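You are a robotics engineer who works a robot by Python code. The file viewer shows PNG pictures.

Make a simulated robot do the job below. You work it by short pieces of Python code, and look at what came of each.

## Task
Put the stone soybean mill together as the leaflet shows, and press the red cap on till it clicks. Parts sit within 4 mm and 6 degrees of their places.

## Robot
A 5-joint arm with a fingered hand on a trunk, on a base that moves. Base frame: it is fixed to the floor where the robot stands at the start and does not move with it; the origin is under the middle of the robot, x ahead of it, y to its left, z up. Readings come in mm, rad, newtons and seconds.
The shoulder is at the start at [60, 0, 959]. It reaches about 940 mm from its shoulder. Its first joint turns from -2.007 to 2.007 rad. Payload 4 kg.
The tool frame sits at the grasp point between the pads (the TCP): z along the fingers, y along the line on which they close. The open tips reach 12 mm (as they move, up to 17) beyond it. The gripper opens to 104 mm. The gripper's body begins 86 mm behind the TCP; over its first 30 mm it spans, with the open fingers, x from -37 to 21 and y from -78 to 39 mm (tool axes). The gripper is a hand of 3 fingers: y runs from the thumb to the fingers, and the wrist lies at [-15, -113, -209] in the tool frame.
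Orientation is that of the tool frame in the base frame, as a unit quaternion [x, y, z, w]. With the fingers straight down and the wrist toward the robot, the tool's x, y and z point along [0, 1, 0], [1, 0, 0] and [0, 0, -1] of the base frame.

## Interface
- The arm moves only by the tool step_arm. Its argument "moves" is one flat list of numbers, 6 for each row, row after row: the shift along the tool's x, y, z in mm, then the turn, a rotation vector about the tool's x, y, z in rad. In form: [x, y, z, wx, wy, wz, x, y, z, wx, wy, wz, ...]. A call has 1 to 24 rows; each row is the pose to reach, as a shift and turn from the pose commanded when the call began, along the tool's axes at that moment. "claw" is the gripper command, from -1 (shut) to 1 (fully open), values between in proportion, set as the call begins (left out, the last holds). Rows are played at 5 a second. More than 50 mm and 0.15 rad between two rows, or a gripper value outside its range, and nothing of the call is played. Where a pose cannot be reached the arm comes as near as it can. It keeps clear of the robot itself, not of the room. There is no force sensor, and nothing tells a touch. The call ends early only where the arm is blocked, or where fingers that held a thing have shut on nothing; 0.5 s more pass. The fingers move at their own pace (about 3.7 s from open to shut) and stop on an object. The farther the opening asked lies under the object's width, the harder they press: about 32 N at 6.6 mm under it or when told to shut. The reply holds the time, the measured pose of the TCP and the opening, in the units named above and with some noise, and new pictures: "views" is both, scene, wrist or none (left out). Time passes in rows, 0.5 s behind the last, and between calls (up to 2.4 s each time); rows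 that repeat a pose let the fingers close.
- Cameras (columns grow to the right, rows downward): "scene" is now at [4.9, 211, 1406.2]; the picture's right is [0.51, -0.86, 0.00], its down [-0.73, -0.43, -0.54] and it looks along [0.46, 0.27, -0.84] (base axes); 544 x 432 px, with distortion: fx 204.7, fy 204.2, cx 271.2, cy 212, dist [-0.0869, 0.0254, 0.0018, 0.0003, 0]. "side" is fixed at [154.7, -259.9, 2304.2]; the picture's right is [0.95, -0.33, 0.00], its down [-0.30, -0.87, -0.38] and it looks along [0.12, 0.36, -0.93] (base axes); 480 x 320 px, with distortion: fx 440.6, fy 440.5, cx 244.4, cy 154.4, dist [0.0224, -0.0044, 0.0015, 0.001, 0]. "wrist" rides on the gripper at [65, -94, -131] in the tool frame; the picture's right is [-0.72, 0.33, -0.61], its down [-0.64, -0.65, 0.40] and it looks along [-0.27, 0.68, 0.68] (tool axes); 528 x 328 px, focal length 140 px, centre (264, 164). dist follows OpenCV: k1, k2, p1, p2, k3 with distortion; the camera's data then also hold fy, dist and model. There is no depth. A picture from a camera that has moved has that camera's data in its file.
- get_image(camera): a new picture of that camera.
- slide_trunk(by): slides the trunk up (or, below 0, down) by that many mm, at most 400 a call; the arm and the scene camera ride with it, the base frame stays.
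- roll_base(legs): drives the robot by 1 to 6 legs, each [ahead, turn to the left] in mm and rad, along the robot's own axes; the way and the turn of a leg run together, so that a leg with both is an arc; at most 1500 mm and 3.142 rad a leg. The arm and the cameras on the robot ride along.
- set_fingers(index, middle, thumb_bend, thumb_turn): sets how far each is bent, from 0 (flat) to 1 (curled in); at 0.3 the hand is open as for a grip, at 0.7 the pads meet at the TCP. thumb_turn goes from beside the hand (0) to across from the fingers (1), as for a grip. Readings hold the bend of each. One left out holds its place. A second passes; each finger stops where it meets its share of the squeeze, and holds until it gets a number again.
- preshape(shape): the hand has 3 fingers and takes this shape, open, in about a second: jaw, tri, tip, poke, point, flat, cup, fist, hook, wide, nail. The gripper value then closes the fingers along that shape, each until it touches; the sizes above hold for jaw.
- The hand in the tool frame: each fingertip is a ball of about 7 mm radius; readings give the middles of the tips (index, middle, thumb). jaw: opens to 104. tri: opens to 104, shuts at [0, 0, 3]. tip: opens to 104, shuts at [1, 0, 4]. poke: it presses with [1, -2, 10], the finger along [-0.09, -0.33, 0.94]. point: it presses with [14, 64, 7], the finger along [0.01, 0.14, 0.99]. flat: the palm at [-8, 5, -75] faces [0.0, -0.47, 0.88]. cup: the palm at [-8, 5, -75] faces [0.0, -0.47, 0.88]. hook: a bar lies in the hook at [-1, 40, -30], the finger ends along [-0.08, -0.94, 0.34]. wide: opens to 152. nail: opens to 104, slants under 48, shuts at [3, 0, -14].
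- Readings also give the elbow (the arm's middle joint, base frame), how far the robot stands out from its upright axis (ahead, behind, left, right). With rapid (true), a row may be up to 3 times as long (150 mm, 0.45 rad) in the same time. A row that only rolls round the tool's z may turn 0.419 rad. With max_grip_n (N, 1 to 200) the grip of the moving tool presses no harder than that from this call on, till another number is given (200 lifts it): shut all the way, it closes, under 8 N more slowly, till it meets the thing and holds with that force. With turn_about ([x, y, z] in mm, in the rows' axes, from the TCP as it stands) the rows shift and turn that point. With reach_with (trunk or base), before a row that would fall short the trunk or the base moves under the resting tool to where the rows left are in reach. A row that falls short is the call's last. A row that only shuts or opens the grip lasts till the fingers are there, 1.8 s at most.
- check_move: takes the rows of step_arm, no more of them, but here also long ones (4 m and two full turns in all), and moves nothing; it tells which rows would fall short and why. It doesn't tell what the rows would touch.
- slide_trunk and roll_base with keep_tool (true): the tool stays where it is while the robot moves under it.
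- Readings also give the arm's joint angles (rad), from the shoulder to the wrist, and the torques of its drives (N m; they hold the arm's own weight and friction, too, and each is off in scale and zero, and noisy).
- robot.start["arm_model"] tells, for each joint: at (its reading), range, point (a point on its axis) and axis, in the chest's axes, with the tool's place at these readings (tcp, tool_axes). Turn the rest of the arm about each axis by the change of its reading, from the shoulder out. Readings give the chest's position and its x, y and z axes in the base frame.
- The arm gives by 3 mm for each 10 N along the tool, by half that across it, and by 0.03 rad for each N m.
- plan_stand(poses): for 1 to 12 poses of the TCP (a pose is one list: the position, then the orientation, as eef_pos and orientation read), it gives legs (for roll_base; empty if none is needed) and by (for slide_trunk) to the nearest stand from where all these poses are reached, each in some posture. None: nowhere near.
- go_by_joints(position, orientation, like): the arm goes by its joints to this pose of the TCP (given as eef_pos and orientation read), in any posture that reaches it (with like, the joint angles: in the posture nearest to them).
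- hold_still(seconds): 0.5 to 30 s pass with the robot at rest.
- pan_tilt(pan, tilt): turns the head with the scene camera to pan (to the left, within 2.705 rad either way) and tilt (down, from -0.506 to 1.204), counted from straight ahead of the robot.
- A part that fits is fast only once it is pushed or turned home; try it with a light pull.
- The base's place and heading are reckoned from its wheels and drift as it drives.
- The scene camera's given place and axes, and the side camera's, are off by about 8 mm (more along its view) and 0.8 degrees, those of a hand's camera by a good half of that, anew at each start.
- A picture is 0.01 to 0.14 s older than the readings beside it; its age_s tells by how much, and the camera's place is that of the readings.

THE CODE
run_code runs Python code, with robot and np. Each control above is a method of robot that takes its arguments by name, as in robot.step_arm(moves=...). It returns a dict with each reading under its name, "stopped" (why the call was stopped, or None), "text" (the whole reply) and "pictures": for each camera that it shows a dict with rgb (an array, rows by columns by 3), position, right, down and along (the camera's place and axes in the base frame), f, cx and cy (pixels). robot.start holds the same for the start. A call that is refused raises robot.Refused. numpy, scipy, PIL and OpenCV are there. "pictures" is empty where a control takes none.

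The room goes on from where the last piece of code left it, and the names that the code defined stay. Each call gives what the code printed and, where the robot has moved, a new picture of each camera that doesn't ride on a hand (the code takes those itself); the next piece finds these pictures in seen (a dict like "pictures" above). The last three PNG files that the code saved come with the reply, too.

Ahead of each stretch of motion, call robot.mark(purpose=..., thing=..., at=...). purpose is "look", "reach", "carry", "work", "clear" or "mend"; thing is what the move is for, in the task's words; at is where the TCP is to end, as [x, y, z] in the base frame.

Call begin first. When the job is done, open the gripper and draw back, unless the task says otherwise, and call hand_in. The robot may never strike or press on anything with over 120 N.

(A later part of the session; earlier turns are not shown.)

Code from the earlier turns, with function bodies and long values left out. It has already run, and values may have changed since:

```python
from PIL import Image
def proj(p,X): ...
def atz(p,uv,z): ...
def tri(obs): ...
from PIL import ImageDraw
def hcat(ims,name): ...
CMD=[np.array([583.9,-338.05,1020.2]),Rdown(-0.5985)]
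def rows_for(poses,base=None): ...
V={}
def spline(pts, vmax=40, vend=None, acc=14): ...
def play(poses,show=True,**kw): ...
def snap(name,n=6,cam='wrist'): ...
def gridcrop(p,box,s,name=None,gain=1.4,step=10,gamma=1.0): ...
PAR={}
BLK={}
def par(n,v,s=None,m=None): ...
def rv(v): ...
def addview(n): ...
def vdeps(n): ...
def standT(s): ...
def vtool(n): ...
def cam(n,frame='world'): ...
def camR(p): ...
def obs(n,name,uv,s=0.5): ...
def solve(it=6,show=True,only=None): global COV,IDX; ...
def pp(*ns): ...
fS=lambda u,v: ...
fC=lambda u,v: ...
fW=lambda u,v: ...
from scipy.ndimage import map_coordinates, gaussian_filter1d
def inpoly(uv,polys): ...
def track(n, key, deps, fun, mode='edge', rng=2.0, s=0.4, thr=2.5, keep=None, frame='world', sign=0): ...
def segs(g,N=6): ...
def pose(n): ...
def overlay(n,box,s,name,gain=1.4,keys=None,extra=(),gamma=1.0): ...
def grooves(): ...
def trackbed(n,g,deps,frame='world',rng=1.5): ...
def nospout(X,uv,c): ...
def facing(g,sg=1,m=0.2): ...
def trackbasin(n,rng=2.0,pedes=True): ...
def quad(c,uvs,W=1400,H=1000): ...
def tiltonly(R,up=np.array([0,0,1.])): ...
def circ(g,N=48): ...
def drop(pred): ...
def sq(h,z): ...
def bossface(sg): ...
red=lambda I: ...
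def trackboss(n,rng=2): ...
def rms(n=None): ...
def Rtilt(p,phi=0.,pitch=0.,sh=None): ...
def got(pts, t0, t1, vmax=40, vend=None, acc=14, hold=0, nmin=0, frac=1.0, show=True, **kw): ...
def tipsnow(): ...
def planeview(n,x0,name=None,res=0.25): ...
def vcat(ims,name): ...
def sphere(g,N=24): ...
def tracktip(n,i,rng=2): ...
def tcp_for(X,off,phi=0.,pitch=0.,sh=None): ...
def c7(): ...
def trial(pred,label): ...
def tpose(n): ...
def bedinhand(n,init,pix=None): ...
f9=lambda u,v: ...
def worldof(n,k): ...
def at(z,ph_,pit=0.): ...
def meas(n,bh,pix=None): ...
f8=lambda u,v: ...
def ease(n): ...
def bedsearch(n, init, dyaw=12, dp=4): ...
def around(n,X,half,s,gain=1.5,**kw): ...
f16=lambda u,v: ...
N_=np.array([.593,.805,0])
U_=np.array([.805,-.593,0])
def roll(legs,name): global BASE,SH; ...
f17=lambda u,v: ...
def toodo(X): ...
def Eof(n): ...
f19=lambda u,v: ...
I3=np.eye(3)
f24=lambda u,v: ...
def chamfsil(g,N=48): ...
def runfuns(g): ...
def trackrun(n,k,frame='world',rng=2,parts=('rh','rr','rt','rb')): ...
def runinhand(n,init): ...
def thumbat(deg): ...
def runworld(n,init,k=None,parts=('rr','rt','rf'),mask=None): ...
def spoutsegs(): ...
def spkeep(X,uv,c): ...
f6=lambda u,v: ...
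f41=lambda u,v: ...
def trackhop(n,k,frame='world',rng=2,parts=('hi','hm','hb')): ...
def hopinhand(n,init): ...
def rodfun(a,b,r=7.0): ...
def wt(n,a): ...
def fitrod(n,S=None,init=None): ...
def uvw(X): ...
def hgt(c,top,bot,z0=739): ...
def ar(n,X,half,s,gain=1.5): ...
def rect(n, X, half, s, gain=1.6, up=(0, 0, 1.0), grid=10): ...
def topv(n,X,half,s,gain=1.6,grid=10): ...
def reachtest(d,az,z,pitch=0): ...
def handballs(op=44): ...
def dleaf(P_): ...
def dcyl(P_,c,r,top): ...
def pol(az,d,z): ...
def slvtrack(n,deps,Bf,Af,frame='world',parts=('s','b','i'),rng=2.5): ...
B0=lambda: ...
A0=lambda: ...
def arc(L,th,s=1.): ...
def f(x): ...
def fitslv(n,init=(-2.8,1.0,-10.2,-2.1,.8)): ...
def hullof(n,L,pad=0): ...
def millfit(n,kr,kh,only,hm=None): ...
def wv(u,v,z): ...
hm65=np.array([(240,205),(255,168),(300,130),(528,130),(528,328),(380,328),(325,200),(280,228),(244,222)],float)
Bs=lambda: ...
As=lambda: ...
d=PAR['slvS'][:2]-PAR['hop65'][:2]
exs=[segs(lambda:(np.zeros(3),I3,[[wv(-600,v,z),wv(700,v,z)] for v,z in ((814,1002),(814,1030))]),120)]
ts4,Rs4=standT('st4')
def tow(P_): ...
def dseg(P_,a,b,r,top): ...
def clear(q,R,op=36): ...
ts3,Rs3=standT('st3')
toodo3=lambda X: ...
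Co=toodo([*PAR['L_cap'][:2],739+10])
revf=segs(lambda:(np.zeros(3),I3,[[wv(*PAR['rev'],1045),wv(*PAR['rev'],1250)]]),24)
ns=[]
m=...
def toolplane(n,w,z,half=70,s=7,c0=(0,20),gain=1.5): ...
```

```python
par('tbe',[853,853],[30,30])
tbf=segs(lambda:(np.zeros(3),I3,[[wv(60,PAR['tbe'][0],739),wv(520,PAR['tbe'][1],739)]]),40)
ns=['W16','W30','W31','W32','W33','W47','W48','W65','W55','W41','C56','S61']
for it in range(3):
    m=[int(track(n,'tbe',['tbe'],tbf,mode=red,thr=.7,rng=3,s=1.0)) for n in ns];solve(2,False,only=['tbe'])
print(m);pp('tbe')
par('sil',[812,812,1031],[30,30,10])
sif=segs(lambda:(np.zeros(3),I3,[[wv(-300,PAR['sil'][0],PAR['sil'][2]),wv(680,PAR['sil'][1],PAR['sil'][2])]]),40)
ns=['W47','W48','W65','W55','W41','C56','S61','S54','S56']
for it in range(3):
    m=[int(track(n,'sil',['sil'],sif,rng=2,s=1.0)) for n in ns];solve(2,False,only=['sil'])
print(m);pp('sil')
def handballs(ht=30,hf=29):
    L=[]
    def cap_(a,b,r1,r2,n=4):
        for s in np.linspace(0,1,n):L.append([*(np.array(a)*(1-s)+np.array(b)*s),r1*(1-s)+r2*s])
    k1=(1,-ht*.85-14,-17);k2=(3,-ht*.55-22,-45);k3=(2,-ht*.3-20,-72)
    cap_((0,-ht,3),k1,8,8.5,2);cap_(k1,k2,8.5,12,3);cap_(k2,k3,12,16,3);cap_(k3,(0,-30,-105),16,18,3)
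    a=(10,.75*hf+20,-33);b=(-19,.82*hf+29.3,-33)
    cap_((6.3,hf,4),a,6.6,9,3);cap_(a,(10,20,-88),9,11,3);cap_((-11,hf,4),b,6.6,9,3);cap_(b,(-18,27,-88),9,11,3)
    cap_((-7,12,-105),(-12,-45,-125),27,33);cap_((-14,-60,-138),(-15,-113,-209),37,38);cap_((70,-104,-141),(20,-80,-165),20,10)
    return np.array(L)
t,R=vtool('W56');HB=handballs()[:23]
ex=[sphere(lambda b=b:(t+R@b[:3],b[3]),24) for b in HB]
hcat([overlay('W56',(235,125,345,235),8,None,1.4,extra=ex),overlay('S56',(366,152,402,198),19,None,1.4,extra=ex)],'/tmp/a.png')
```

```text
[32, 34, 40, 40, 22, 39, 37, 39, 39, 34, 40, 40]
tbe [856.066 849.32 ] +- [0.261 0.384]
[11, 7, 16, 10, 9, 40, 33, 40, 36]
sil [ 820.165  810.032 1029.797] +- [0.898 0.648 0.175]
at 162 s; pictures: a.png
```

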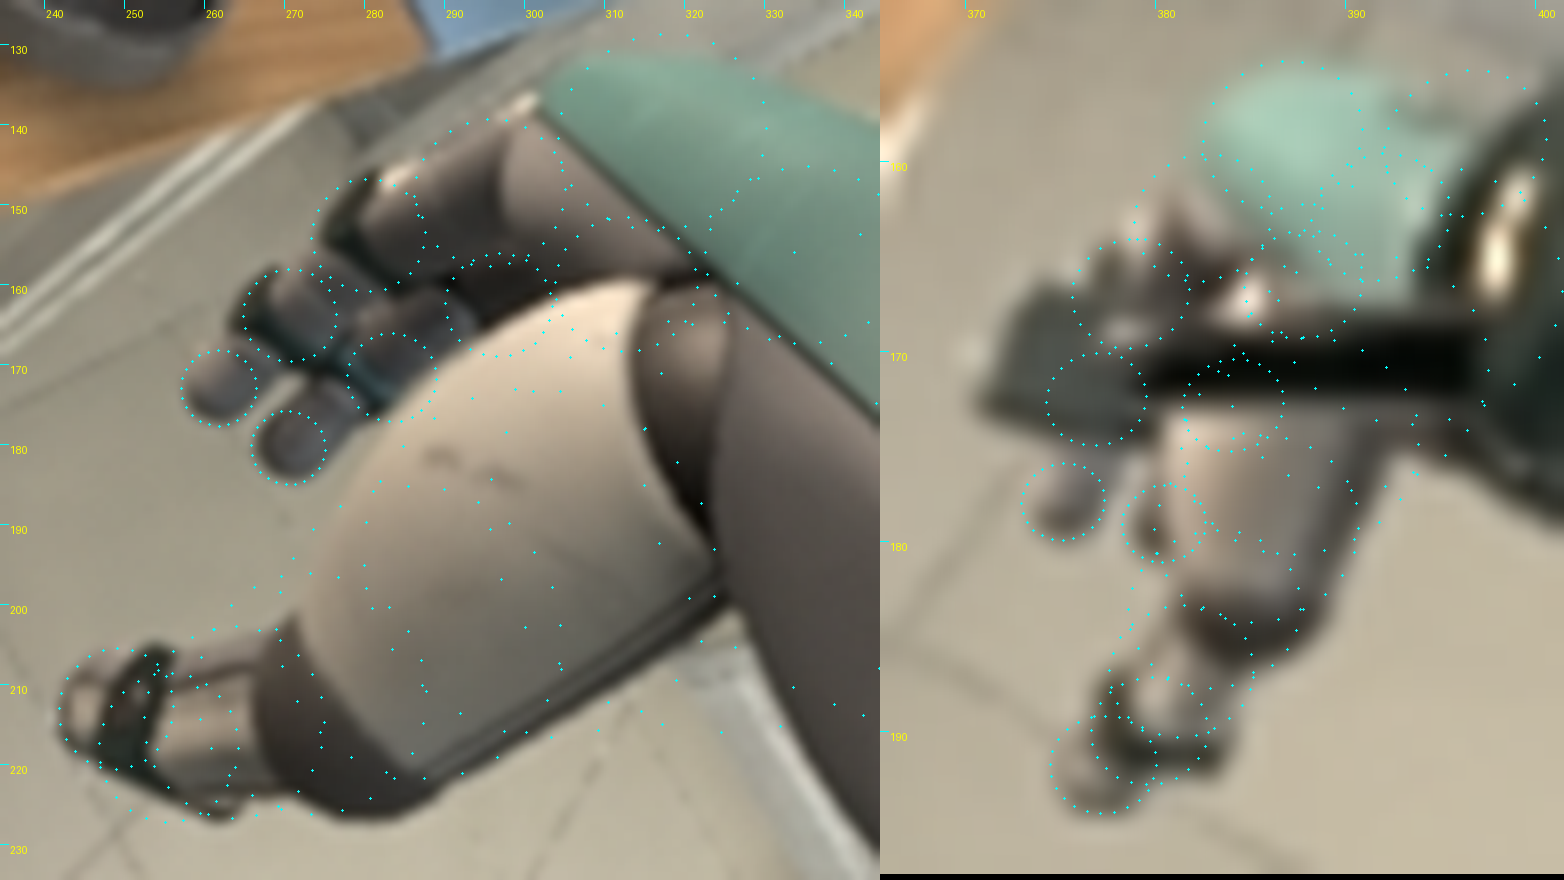

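```python
cw,cs=cam('W56'),cam('S56')
for a,ra,b,rb in (((280.5,212),14.5,(385.2,182.3),4.2),((257,215.5),10.5,(380.3,188.6),3.6),((298,190),23,(386.2,175),5.8)):
    X,e=tri([(cw,a),(cs,b)]);dw=(X-cw['position'])@cw['along'];ds=(X-cs['position'])@cs['along']
    print(R.T@(X-t),np.round(e,1),'r',ra*dw/cw['f'],rb*ds/cs['f'])
def handballs(ht=30,hf=29):
    L=[]
    def cap_(a,b,r1,r2,n=4):
        for s in np.linspace(0,1,n):L.append([*(np.array(a)*(1-s)+np.array(b)*s),r1*(1-s)+r2*s])
    k1=(1,-ht*.85-14,-17);k2=(1,-ht*.55-26,-50);k3=(2,-ht*.3-26,-76)
    cap_((0,-ht,3),k1,8,9,2);cap_(k1,k2,9,11.5,3);cap_(k2,k3,11.5,16,3);cap_(k3,(0,-30,-105),16,17,3)
    a=(10,.75*hf+20,-33);b=(-19,.82*hf+29.3,-33)
    cap_((6.3,hf,4),a,6.6,9,3);cap_(a,(10,20,-88),9,11,3);cap_((-11,hf,4),b,6.6,9,3);cap_(b,(-18,27,-88),9,11,3)
    cap_((-7,12,-105),(-12,-45,-125),27,33);cap_((-14,-60,-138),(-15,-113,-209),37,38);cap_((70,-104,-141),(20,-80,-165),20,10)
    return np.array(L)
EE=np.array([0,-2,-3.5])
def clearw(t,R,h=24):
    HB=handballs(h+1,h);P_=t+HB[:,:3]@R.T;r=HB[:,3];v=P_[:,:2]@N_[:2]
    sill=np.hypot(np.maximum(814-v,0),np.maximum(np.maximum(1002-P_[:,2],P_[:,2]-1032),0))
    dt=dseg(P_,(482,569),(502.5,561),13,827)-r;cc=PAR['L_cap'][:2]
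    o=dict(tube=dt.min(),i=dt.argmin(),sill=(sill-r).min(),wall=(875.5-v-r).min(),tray=(dseg(P_,(345,285),(495,480),36,806)-r).min(),green=(dseg(P_,(445,285),(445,285),32,842)-r).min(),rod=(dseg(P_,(550,137),(550,137),13,921)-r).min(),leaf=(dleaf(np.array([toodo3(p) for p in P_]))-r).min(),cap=(dseg(P_,cc,cc,13,762)-r).min(),table=(P_[:,2]-r-739).min())
    return ' '.join('%s %.0f'%kv for kv in o.items())
clear=lambda q,R,h=24:clearw(tow(q+EE),Rs4@R,h)
for phi in (0,8,12,16,20):
  for pit in (-3,0,3):
    p,R_,_=tcp_for(Co,[-2.3,.5,3.7],np.radians(phi),np.radians(pit));q=p-EE;print(phi,pit,np.round(p),clear(q,R_,23),'| tips z',np.round((p+np.array([[6.3,15,4],[-11,15,4],[0,-19,3.4]])@R_.T)[:,2]-739,1))
```

```text
[  0.384 -39.317 -52.   ] [0.5 0.5] r 11.777392740446361 11.727059102986619
[  2.161 -38.744 -21.866] [0.9 0.9] r 10.060437182128656 10.507695014679607
[  4.438 -26.641 -69.806] [0.8 0.8] r 17.937133894756236 15.971234486440302
0 -3 [547. 614. 753.] tube 6 i 7 sill 83 wall 3 tray 47 green 175 rod 300 leaf 72 cap 4 table 1 | tips z [10.5 10.5  9.3]
0 0 [547. 614. 753.] tube 9 i 7 sill 72 wall 1 tray 50 green 187 rod 310 leaf 74 cap 4 table 3 | tips z [ 9.7  9.7 10.3]
0 3 [547. 614. 753.] tube 11 i 6 sill 62 wall -0 tray 53 green 200 rod 321 leaf 77 cap 4 table 2 | tips z [ 8.9  8.9 11.3]
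8 -3 [547. 614. 753.] tube 8 i 4 sill 88 wall 5 tray 47 green 168 rod 292 leaf 77 cap 4 table 2 | tips z [11.7  9.3  9.6]
8 0 [547. 614. 753.] tube 10 i 4 sill 78 wall 3 tray 50 green 180 rod 301 leaf 80 cap 4 table 2 | tips z [10.9  8.5 10.6]
8 3 [547. 614. 753.] tube 11 i 4 sill 67 wall 2 tray 53 green 192 rod 311 leaf 84 cap 4 table 1 | tips z [10.1  7.7 11.6]
12 -3 [547. 614. 753.] tube 8 i 4 sill 93 wall 7 tray 45 green 162 rod 286 leaf 79 cap 4 table 2 | tips z [12.3  8.7  9.8]
12 0 [548. 614. 753.] tube 9 i 4 sill 83 wall 5 tray 49 green 174 rod 295 leaf 83 cap 4 table 1 | tips z [11.5  7.9 10.8]
12 3 [548. 614. 753.] tube 11 i 4 sill 73 wall 4 tray 52 green 185 rod 304 leaf 87 cap 3 table 0 | tips z [10.7  7.1 11.8]
16 -3 [548. 614. 753.] tube 7 i 4 sill 99 wall 9 tray 41 green 155 rod 279 leaf 82 cap 4 table 2 | tips z [12.8  8.1  9.9]
16 0 [548. 614. 753.] tube 9 i 4 sill 89 wall 8 tray 46 green 166 rod 287 leaf 86 cap 4 table 1 | tips z [12.1  7.3 10.9]
16 3 [548. 614. 753.] tube 10 i 4 sill 80 wall 7 tray 51 green 177 rod 296 leaf 90 cap 3 table -0 | tips z [11.3  6.6 11.9]
20 -3 [548. 613. 753.] tube 7 i 4 sill 106 wall 12 tray 36 green 146 rod 272 leaf 84 cap 4 table 1 | tips z [13.4  7.5 10. ]
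20 0 [548. 614. 753.] tube 8 i 4 sill 97 wall 11 tray 41 green 156 rod 279 leaf 88 cap 4 table 0 | tips z [12.7  6.7 11.1]
20 3 [548. 614. 753.] tube 10 i 4 sill 89 wall 11 tray 46 green 167 rod 287 leaf 93 cap 3 table -1 | tips z [11.9  6.  12.1]
at 162 s; pictures: none, as the robot has not moved
```

```python
TC=(np.radians(16),np.radians(-1))
Co=toodo([*PAR['L_cap'][:2],739+11]);offC=np.array([-2.3,.5,3.7]);pF,RF,_=tcp_for(Co,offC,*TC);F=pF-EE
U3,N3=np.r_[U_[:2],0],np.r_[N_[:2],0]
P1=F+20*U3-8*N3+[0,0,36]
def tiltpath(pts,t0,t1,vmax=40,vend=None,acc=14,frac=1.):
    Q=spline([CMD[0]]+list(pts),vmax,vend,acc);n=len(Q);P_=[]
    for i,q in enumerate(Q):
        s=min(1,(i+1)/(n*frac));s=0.5*s+0.5*s*s*(3-2*s);t=np.array(t0)*(1-s)+np.array(t1)*s;P_.append((q,Rtilt(q,*t)[0]))
    return P_
PP=tiltpath([[572,290,940],[588,440,875],[584,545,818],P1],(0,0),TC,45,8,13,.85)
for q,R_ in PP:print(np.round(q),clear(q,R_,25))
print(robot.check_move(moves=rows_for(PP+[(F,RF),(F+[3,7,-3],RF)]))['text'])
```

```text
[552. 165. 956.] tube 392 i 11 sill 311 wall 372 tray 241 green 165 rod 21 leaf 378 cap 450 table 203
[556. 187. 955.] tube 372 i 11 sill 291 wall 352 tray 232 green 156 rod 23 leaf 365 cap 430 table 202
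[562. 221. 952.] tube 340 i 11 sill 260 wall 321 tray 218 green 138 rod 41 leaf 343 cap 398 table 198
[568. 264. 945.] tube 300 i 11 sill 221 wall 281 tray 198 green 120 rod 78 leaf 317 cap 357 table 191
[574. 307. 936.] tube 260 i 11 sill 185 wall 242 tray 176 green 111 rod 115 leaf 291 cap 316 table 182
[580. 349. 921.] tube 221 i 11 sill 153 wall 205 tray 151 green 108 rod 142 leaf 257 cap 274 table 166
[585. 389. 901.] tube 183 i 11 sill 128 wall 170 tray 123 green 116 rod 157 leaf 223 cap 231 table 147
[588. 428. 881.] tube 148 i 11 sill 98 wall 137 tray 93 green 129 rod 175 leaf 191 cap 189 table 126
[588. 468. 860.] tube 116 i 11 sill 74 wall 105 tray 62 green 151 rod 192 leaf 161 cap 147 table 106
[586. 507. 839.] tube 87 i 0 sill 63 wall 74 tray 40 green 162 rod 209 leaf 135 cap 106 table 83
[584. 539. 821.] tube 63 i 0 sill 65 wall 49 tray 37 green 167 rod 228 leaf 117 cap 73 table 65
[578. 565. 808.] tube 45 i 1 sill 71 wall 32 tray 36 green 171 rod 246 leaf 105 cap 49 table 53
[569. 582. 800.] tube 29 i 1 sill 76 wall 23 tray 39 green 172 rod 259 leaf 94 cap 33 table 45
[562. 593. 796.] tube 20 i 1 sill 77 wall 18 tray 42 green 174 rod 268 leaf 87 cap 24 table 40
[559. 597. 794.] tube 17 i 1 sill 77 wall 16 tray 43 green 174 rod 272 leaf 85 cap 22 table 38
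every row is in reach
fingertips at the last pose, as now bent (base frame): [[564.0, 644.0, 750.0], [576.0, 633.0, 745.0], [532.0, 601.0, 748.0]]
at 162 s; pictures: scene, side
```

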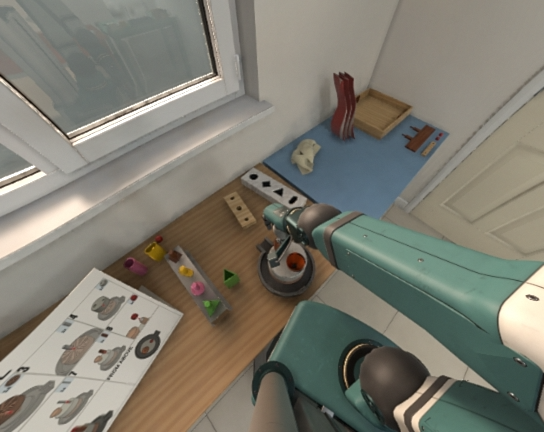

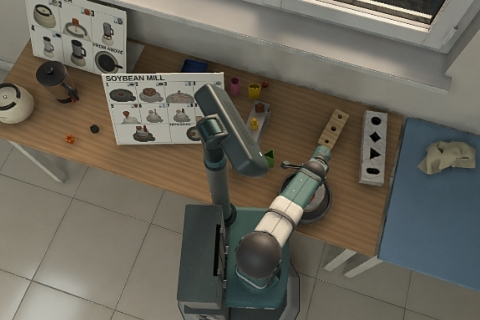

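```python
robot.mark(purpose='reach',thing='red cap',at=[float(x) for x in pF])
r=play(PP,claw=-0.385)
snap('W66',10);addview('W66');snap('S66',8,'scene');addview('S66');snap('C66',8,'side');addview('C66')
gridcrop(V['W66'],(0,0,528,328),3,'/tmp/a.png',1.5,20)
Cw=np.r_[PAR['L_cap'][:2],739]
ex=[circ(lambda:(Cw,I3,0,12.7),24),circ(lambda:(Cw,I3,13,13),24),circ(lambda:(np.array([502.5,561,826]),I3,0,13),32),circ(lambda:(np.array([502.5,561,739]),I3,0,13),32)]
overlay('W66',(180,150,300,270),9,'/tmp/b.png',1.6,extra=ex)
```

```text
t 165.7 stop None pos [558.2, 594.3, 789.3] err [-0.962 -3.12  -4.381] rot err(tool,deg) [0.084 0.02  0.183] open 32.3
  q [-1.496, 1.025, 0.0, 1.175, 0.0, 0.232, 0.438] tau [-0.79, -22.32, 0.25, -6.61, -0.06, -0.84, 0.0] tips [[5.8, 23.1, 3.9], [-11.6, 22.6, 3.6], [0.5, -24.3, 2.8]] chest [211.6, -78.7, 1017.6]
at 166 s; pictures: scene, side, a.png, b.png
```

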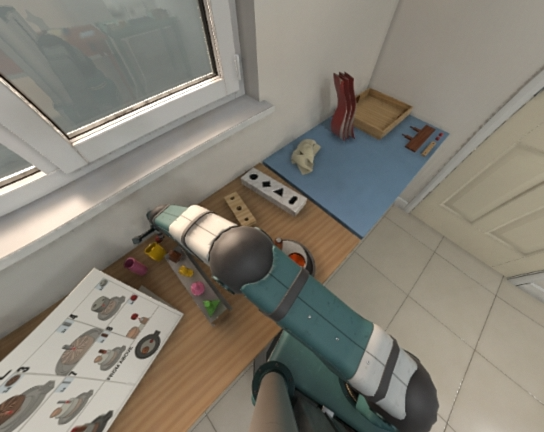

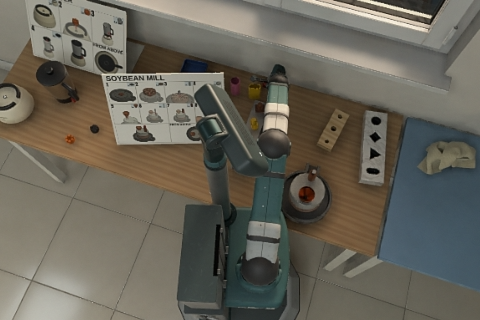

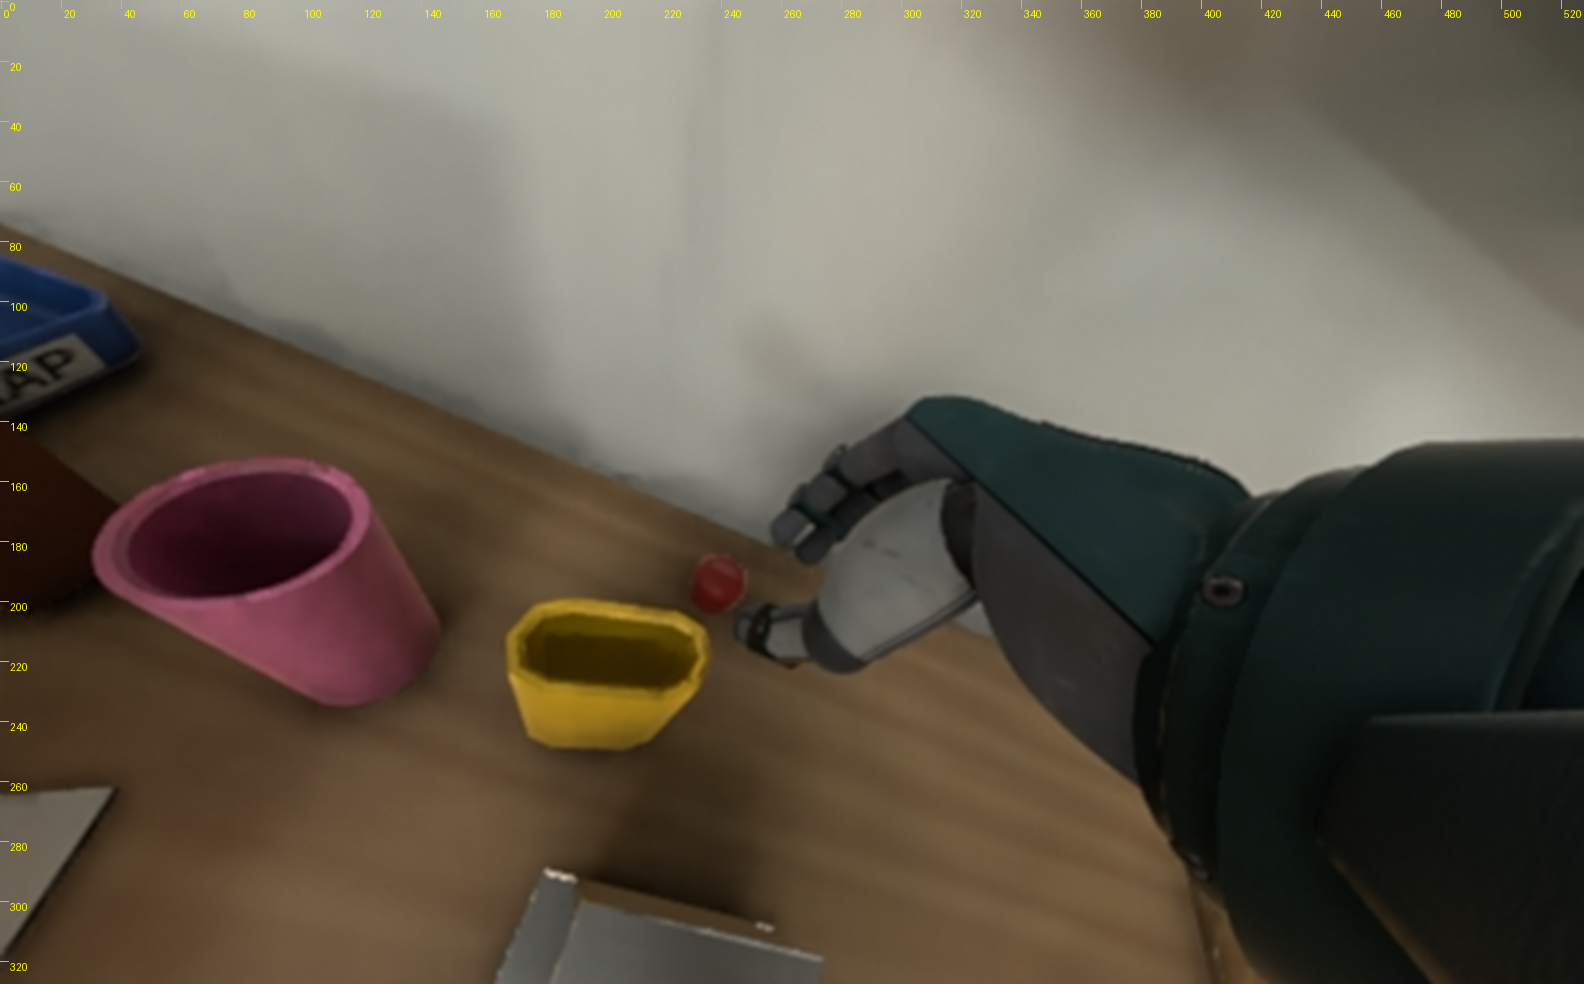

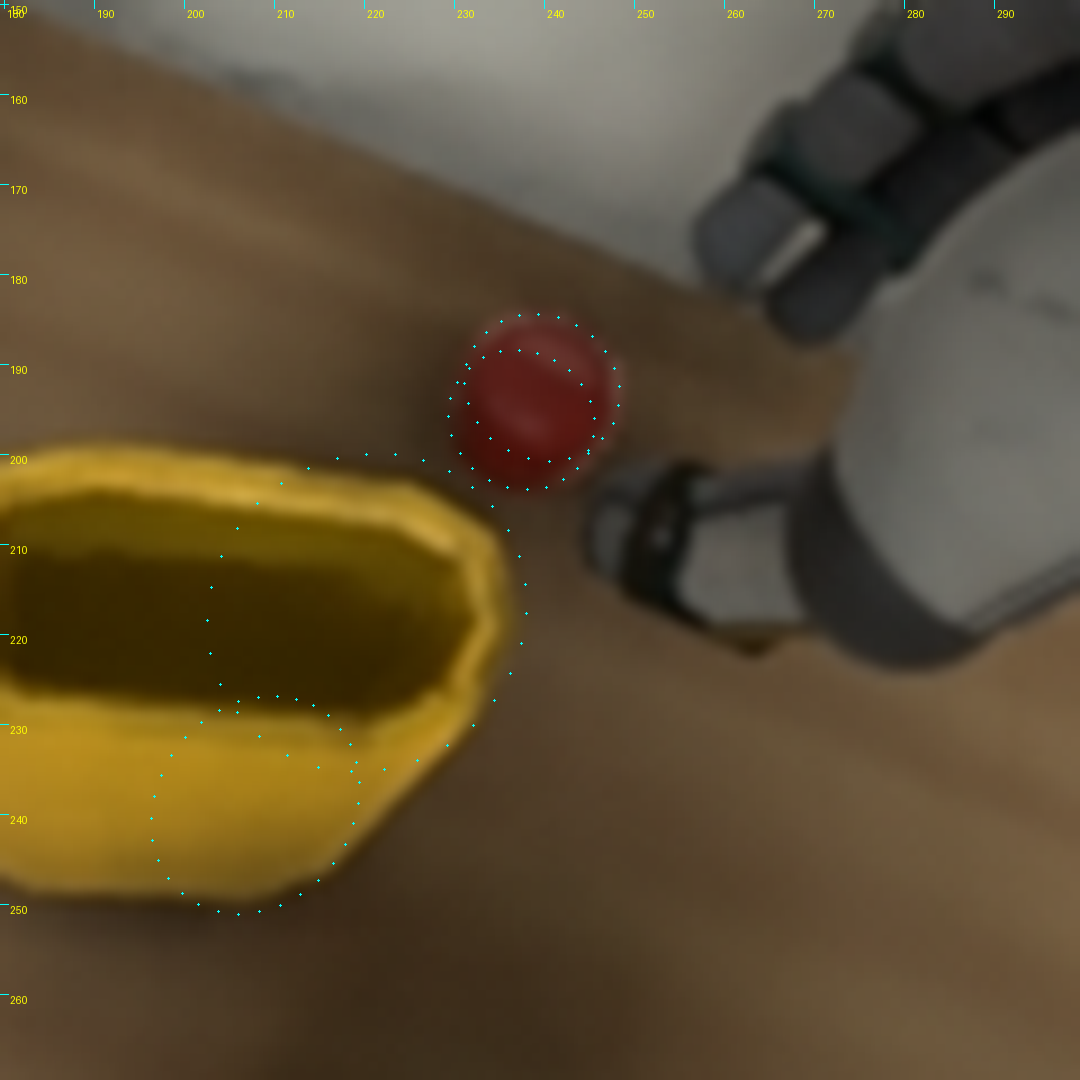

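```python
print(Eof('W66'));EE=np.array([-.8,-2.7,-4.0]);F=pF-EE
PP=tiltpath([F+2*U3-N3+[0,0,27],F+[0,0,16],F+[0,0,1]],TC,TC,9,3,4)
for q,R_ in PP:print(np.round(q),clear(q,R_,23))
r=play(PP)
snap('W67',10);addview('W67')
t,R=vtool('W67');print(Eof('W67'),'cap in tool',R.T@(Cw+[0,0,11]-t),clearw(t,R,23))
overlay('W67',(190,140,300,250),10,'/tmp/b.png',1.7,extra=ex)
```

```text
[-0.594 -2.736 -3.774]
[558. 600. 794.] tube 16 i 1 sill 77 wall 17 tray 44 green 174 rod 273 leaf 83 cap 20 table 37
[555. 605. 792.] tube 13 i 3 sill 75 wall 14 tray 47 green 176 rod 278 leaf 80 cap 18 table 36
[551. 612. 789.] tube 11 i 3 sill 74 wall 11 tray 50 green 178 rod 284 leaf 78 cap 13 table 33
[549. 615. 782.] tube 9 i 4 sill 77 wall 9 tray 50 green 176 rod 286 leaf 78 cap 8 table 26
[549. 616. 773.] tube 8 i 4 sill 82 wall 8 tray 49 green 171 rod 286 leaf 80 cap 4 table 17
[549. 616. 766.] tube 8 i 4 sill 88 wall 8 tray 48 green 167 rod 285 leaf 82 cap 4 table 10
[549. 616. 761.] tube 8 i 4 sill 90 wall 8 tray 48 green 164 rod 285 leaf 83 cap 4 table 5
[549. 616. 759.] tube 8 i 4 sill 91 wall 8 tray 46 green 163 rod 285 leaf 84 cap 4 table 3
t 167.5 stop None pos [549.2, 615.4, 755.3] err [ 0.594 -1.02  -3.881] rot err(tool,deg) [0.055 0.079 0.139] open 32.3
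  q [-1.518, 1.133, 0.0, 1.065, 0.0, 0.234, 0.438] tau [-0.03, -23.48, 1.07, -7.33, -0.01, -0.59, -0.18] tips [[5.8, 23.1, 3.9], [-11.6, 22.6, 3.6], [0.5, -24.3, 2.8]] chest [211.6, -78.6, 1017.6]
[ 0.243 -1.433 -2.924] cap in tool [-2.975 -1.164  5.638] tube 10 i 4 sill 89 wall 7 tray 48 green 165 rod 286 leaf 85 cap 2 table 4
at 168 s; pictures: scene, side, b.png
```

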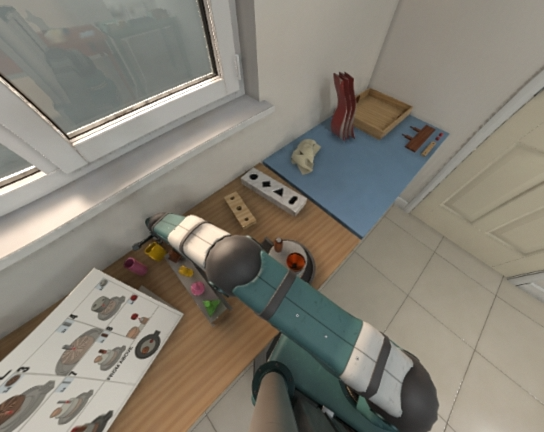

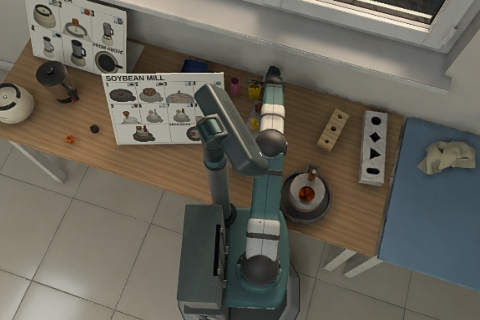

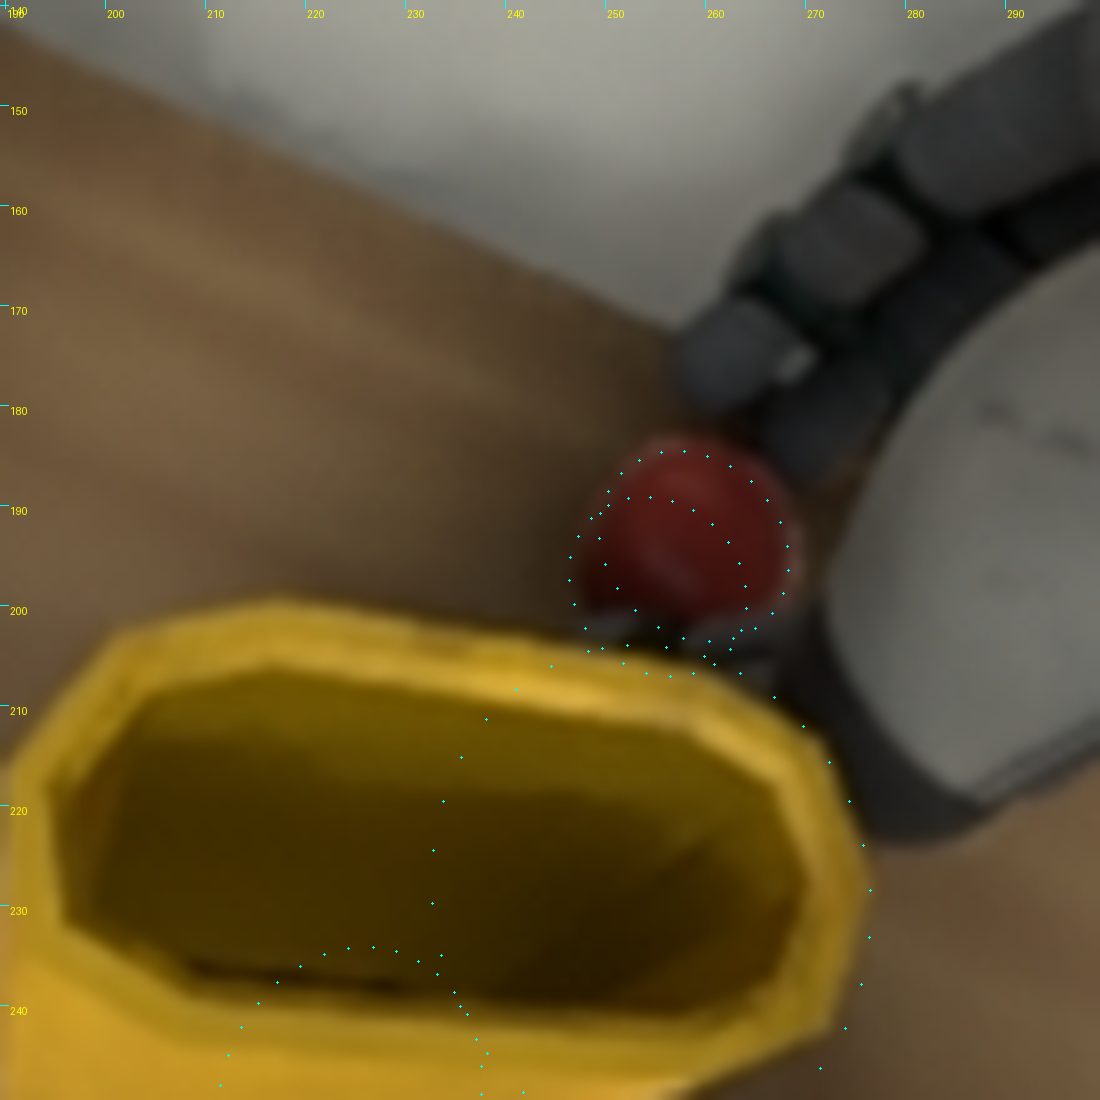

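```python
par('capg',[12.7,13,13,9],[1,1,4,4]);par('cap0',[*Cw,0,0],[2,2,1,1e-4,1e-4])
def capsil(g,N=40):
    a=np.arange(N)*2*np.pi/N
    def fun(c):
        t,R=g();r0,r1,h,b=PAR['capg'];cl=R.T@(c-t);ctr=np.array([0,0,10.]);v=ctr-cl;D=np.linalg.norm(v);v/=D
        e1=np.cross(v,[0,0,1.]);e1/=np.linalg.norm(e1);e2=np.cross(v,e1);E=np.cos(a)[:,None]*e1+np.sin(a)[:,None]*e2;Tn=-np.sin(a)[:,None]*e1+np.cos(a)[:,None]*e2
        n=E-v*14/D;n/=np.linalg.norm(n,axis=1)[:,None];nh=n*[1,1,0];nh=nh/np.linalg.norm(nh,axis=1)[:,None]
        m=n.copy();m[:,2]=np.maximum(m[:,2],0);S=np.array([r1,r1,b]);Pd=m*S*S/np.linalg.norm(m*S,axis=1)[:,None]+[0,0,h];Pb=nh*r0
        P_=np.where(((Pd*n).sum(1)>(Pb*n).sum(1))[:,None],Pd,Pb);return t+P_@R.T,Tn@R.T
    return fun
cpose=lambda k:(PAR[k][:3],rv([PAR[k][3],PAR[k][4],0]))
def redr(I): return 100*(I[...,0]-I[...,1])/(I[...,0]+I[...,1]+12)
V['W67']['mask']=[np.array([(240,199.5),(270,199.5),(280,230),(240,230)],float)]
ns=['W16','W30','W32','W33','W34','W66','W67']
for n in ns[:5]:V[n]['mask']=[]
for it in range(3):
    m=[int(track(n,'cap',['cap0','capg'],capsil(lambda:cpose('cap0')),mode=redr,thr=2,rng=2.5,s=.6)) for n in ns];solve(2,False,only=['cap0','capg','v_W66','v_W67'])
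print(m);pp('cap0','capg','v_W66','v_W67')
t,R=vtool('W67');print('cap in tool',R.T@(PAR['cap0'][:3]+[0,0,10.5]-t),'tips z',(t+np.array([[6.3,15,4],[-11,15,4],[0,-19,3.4]])@R.T)[:,2]-PAR['cap0'][2])
hcat([around(n,Cw+[0,0,10],20,11,1.8,keys=['cap']) for n in ('W30','W33','W66','W67')],'/tmp/a.png')
```

```text
[40, 40, 40, 40, 40, 40, 27]
cap0 [554.94  604.843 740.089  -0.     -0.   ] +- [0.075 0.352 0.438 0.    0.   ]
capg [11.687 11.948 12.562  7.55 ] +- [0.139 0.147 0.787 1.324]
v_W66 [ 0.625  1.507  1.109  0.001 -0.    -0.   ] +- [0.338 0.356 0.601 0.002 0.002 0.002]
v_W67 [-0.624  0.251  0.124  0.     0.    -0.   ] +- [0.414 0.38  0.57  0.002 0.002 0.002]
cap in tool [-2.93   0.085  5.187] tips z [14.43   9.649 12.722]
at 168 s; pictures: a.png
```

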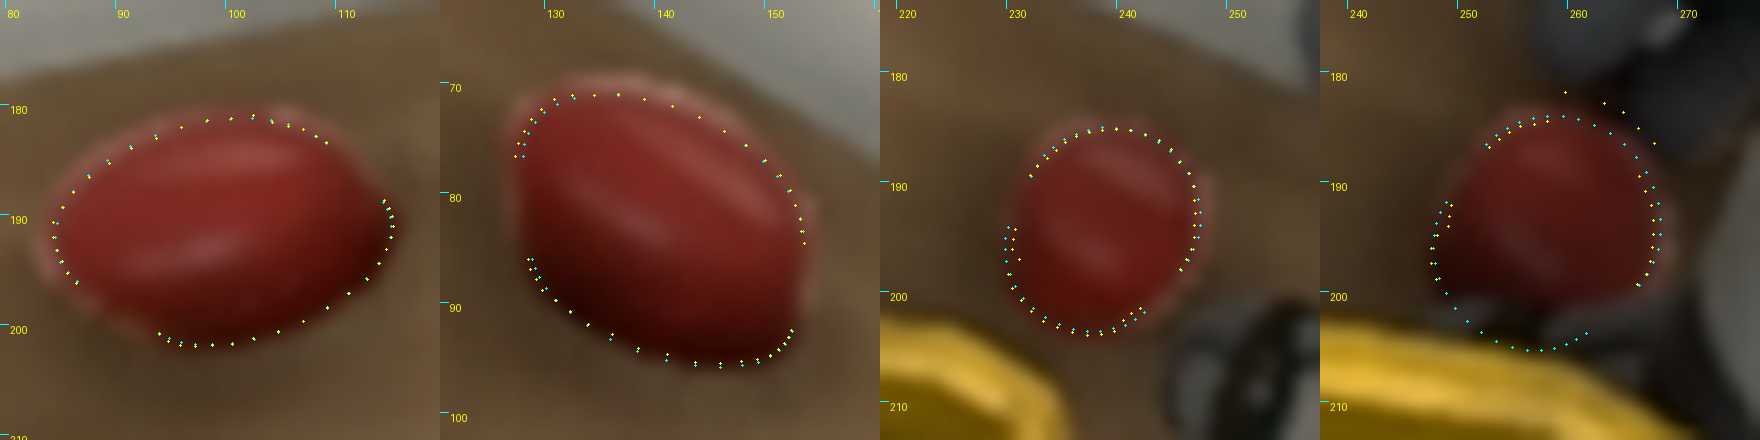

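```python
q=CMD[0]+[0.2,-0.3,-2.8];R_=Rtilt(q,*TC)[0]
r=play([(q,R_)])
r=play([(q,R_)],claw=-1,max_grip_n=12)
snap('W68',10);addview('W68')
t,R=vtool('W68');print(Eof('W68'),clearw(t,R,17))
exc=[capsil(lambda:cpose('cap0'))]
hcat([overlay(n,(235,160,290,215),14,None,1.9,keys=[],extra=exc) for n in ('W67','W68')],'/tmp/b.png')
```

```text
t 167.9 stop None pos [549.7, 615.7, 754.8] err [ 0.894 -0.42  -1.581] rot err(tool,deg) [-0.086  0.016  0.096] open 32.4
  q [-1.518, 1.136, 0.0, 1.061, 0.0, 0.232, 0.436] tau [-0.31, -20.42, 0.06, -6.03, -0.08, -0.38, -0.15] tips [[5.8, 23.1, 3.9], [-11.6, 22.6, 3.6], [0.5, -24.3, 2.8]] chest [211.5, -78.8, 1017.7]
t 169.2 stop None pos [549.0, 614.9, 755.0] err [ 0.194 -1.22  -1.381] rot err(tool,deg) [-0.086  0.016  0.096] open 20.5
  q [-1.518, 1.136, 0.0, 1.063, 0.0, 0.23, 0.436] tau [0.01, -20.89, 0.78, -5.55, -0.06, -0.17, -0.14] tips [[7.0, 16.2, 4.1], [-10.5, 17.4, 2.8], [-0.2, -16.8, 2.8]] chest [211.5, -78.7, 1017.6]
[ 0.356 -0.798 -0.323] tube 13 i 4 sill 89 wall 11 tray 48 green 165 rod 286 leaf 85 cap -4 table 4
at 169 s; pictures: scene, side, b.png
```

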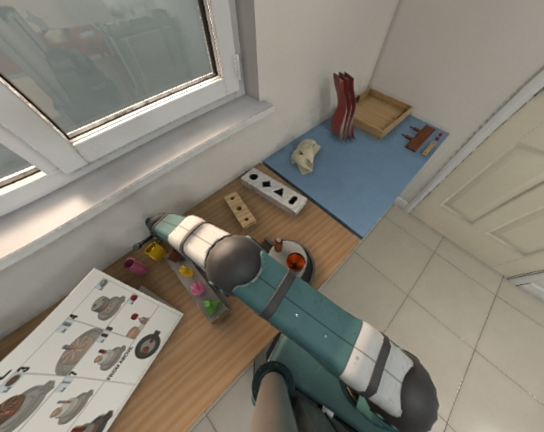

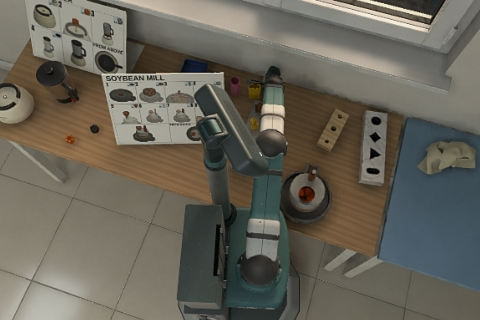

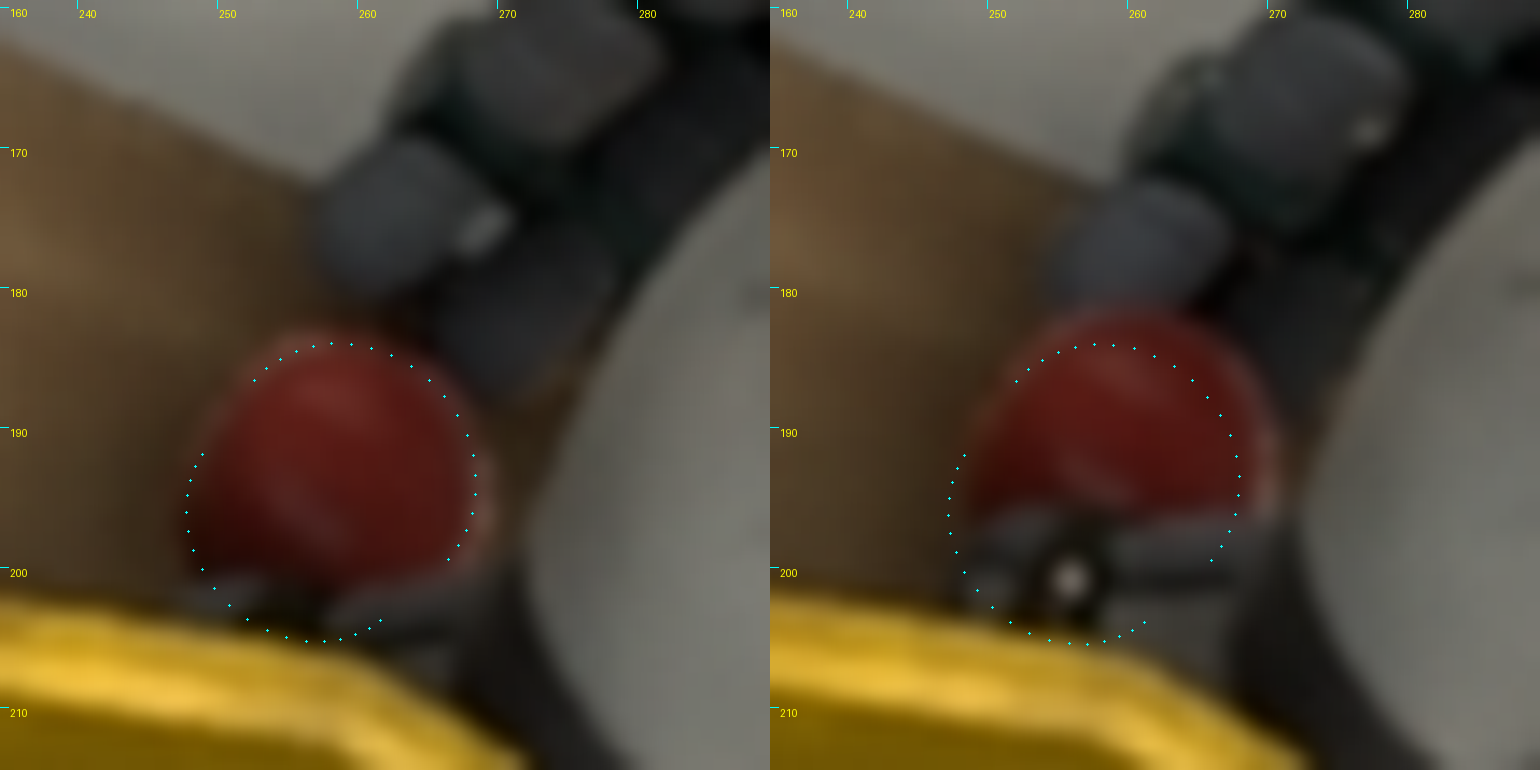

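```python
robot.mark(purpose='carry',thing='red cap',at=[546.,149.,930.])
p0=CMD[0].copy()
PP=tiltpath([p0+[0,0,14],p0+4*U3-2*N3+[0,0,28],P1+6*U3-6*N3+[0,0,6]],TC,TC,13,8,4)
for q,R_ in PP:print(np.round(q),clear(q,R_,17))
r=play(PP)
snap('W69',10);addview('W69')
hcat([gridcrop(V[n],(235,160,290,215),14,None,1.9) for n in ('W68','W69')],'/tmp/b.png')
```

```text
[549. 616. 759.] tube 11 i 4 sill 92 wall 13 tray 46 green 163 rod 284 leaf 84 cap -2 table 3
[549. 616. 765.] tube 11 i 4 sill 88 wall 13 tray 51 green 166 rod 285 leaf 82 cap -2 table 9
[549. 616. 775.] tube 11 i 4 sill 82 wall 14 tray 52 green 171 rod 286 leaf 80 cap -0 table 19
[551. 611. 786.] tube 13 i 4 sill 77 wall 16 tray 52 green 176 rod 283 leaf 79 cap 8 table 29
[555. 604. 794.] tube 16 i 3 sill 76 wall 21 tray 50 green 176 rod 277 leaf 80 cap 17 table 37
[559. 594. 798.] tube 20 i 1 sill 77 wall 27 tray 46 green 174 rod 268 leaf 83 cap 24 table 42
[560. 589. 800.] tube 23 i 1 sill 77 wall 29 tray 44 green 172 rod 264 leaf 85 cap 26 table 44
t 171.1 stop None pos [560.9, 586.5, 796.3] err [ 0.466 -2.532 -3.381] rot err(tool,deg) [ 0.035 -0.036 -0.184] open 18.9
  q [-1.489, 0.99, 0.0, 1.22, 0.0, 0.218, 0.431] tau [-0.31, -21.92, 0.25, -6.97, -0.06, -0.65, -0.12] tips [[6.3, 15.3, 3.8], [-10.7, 17.3, 4.0], [-0.2, -16.8, 2.8]] chest [211.7, -78.5, 1017.6]
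at 171 s; pictures: scene, side, b.png
```

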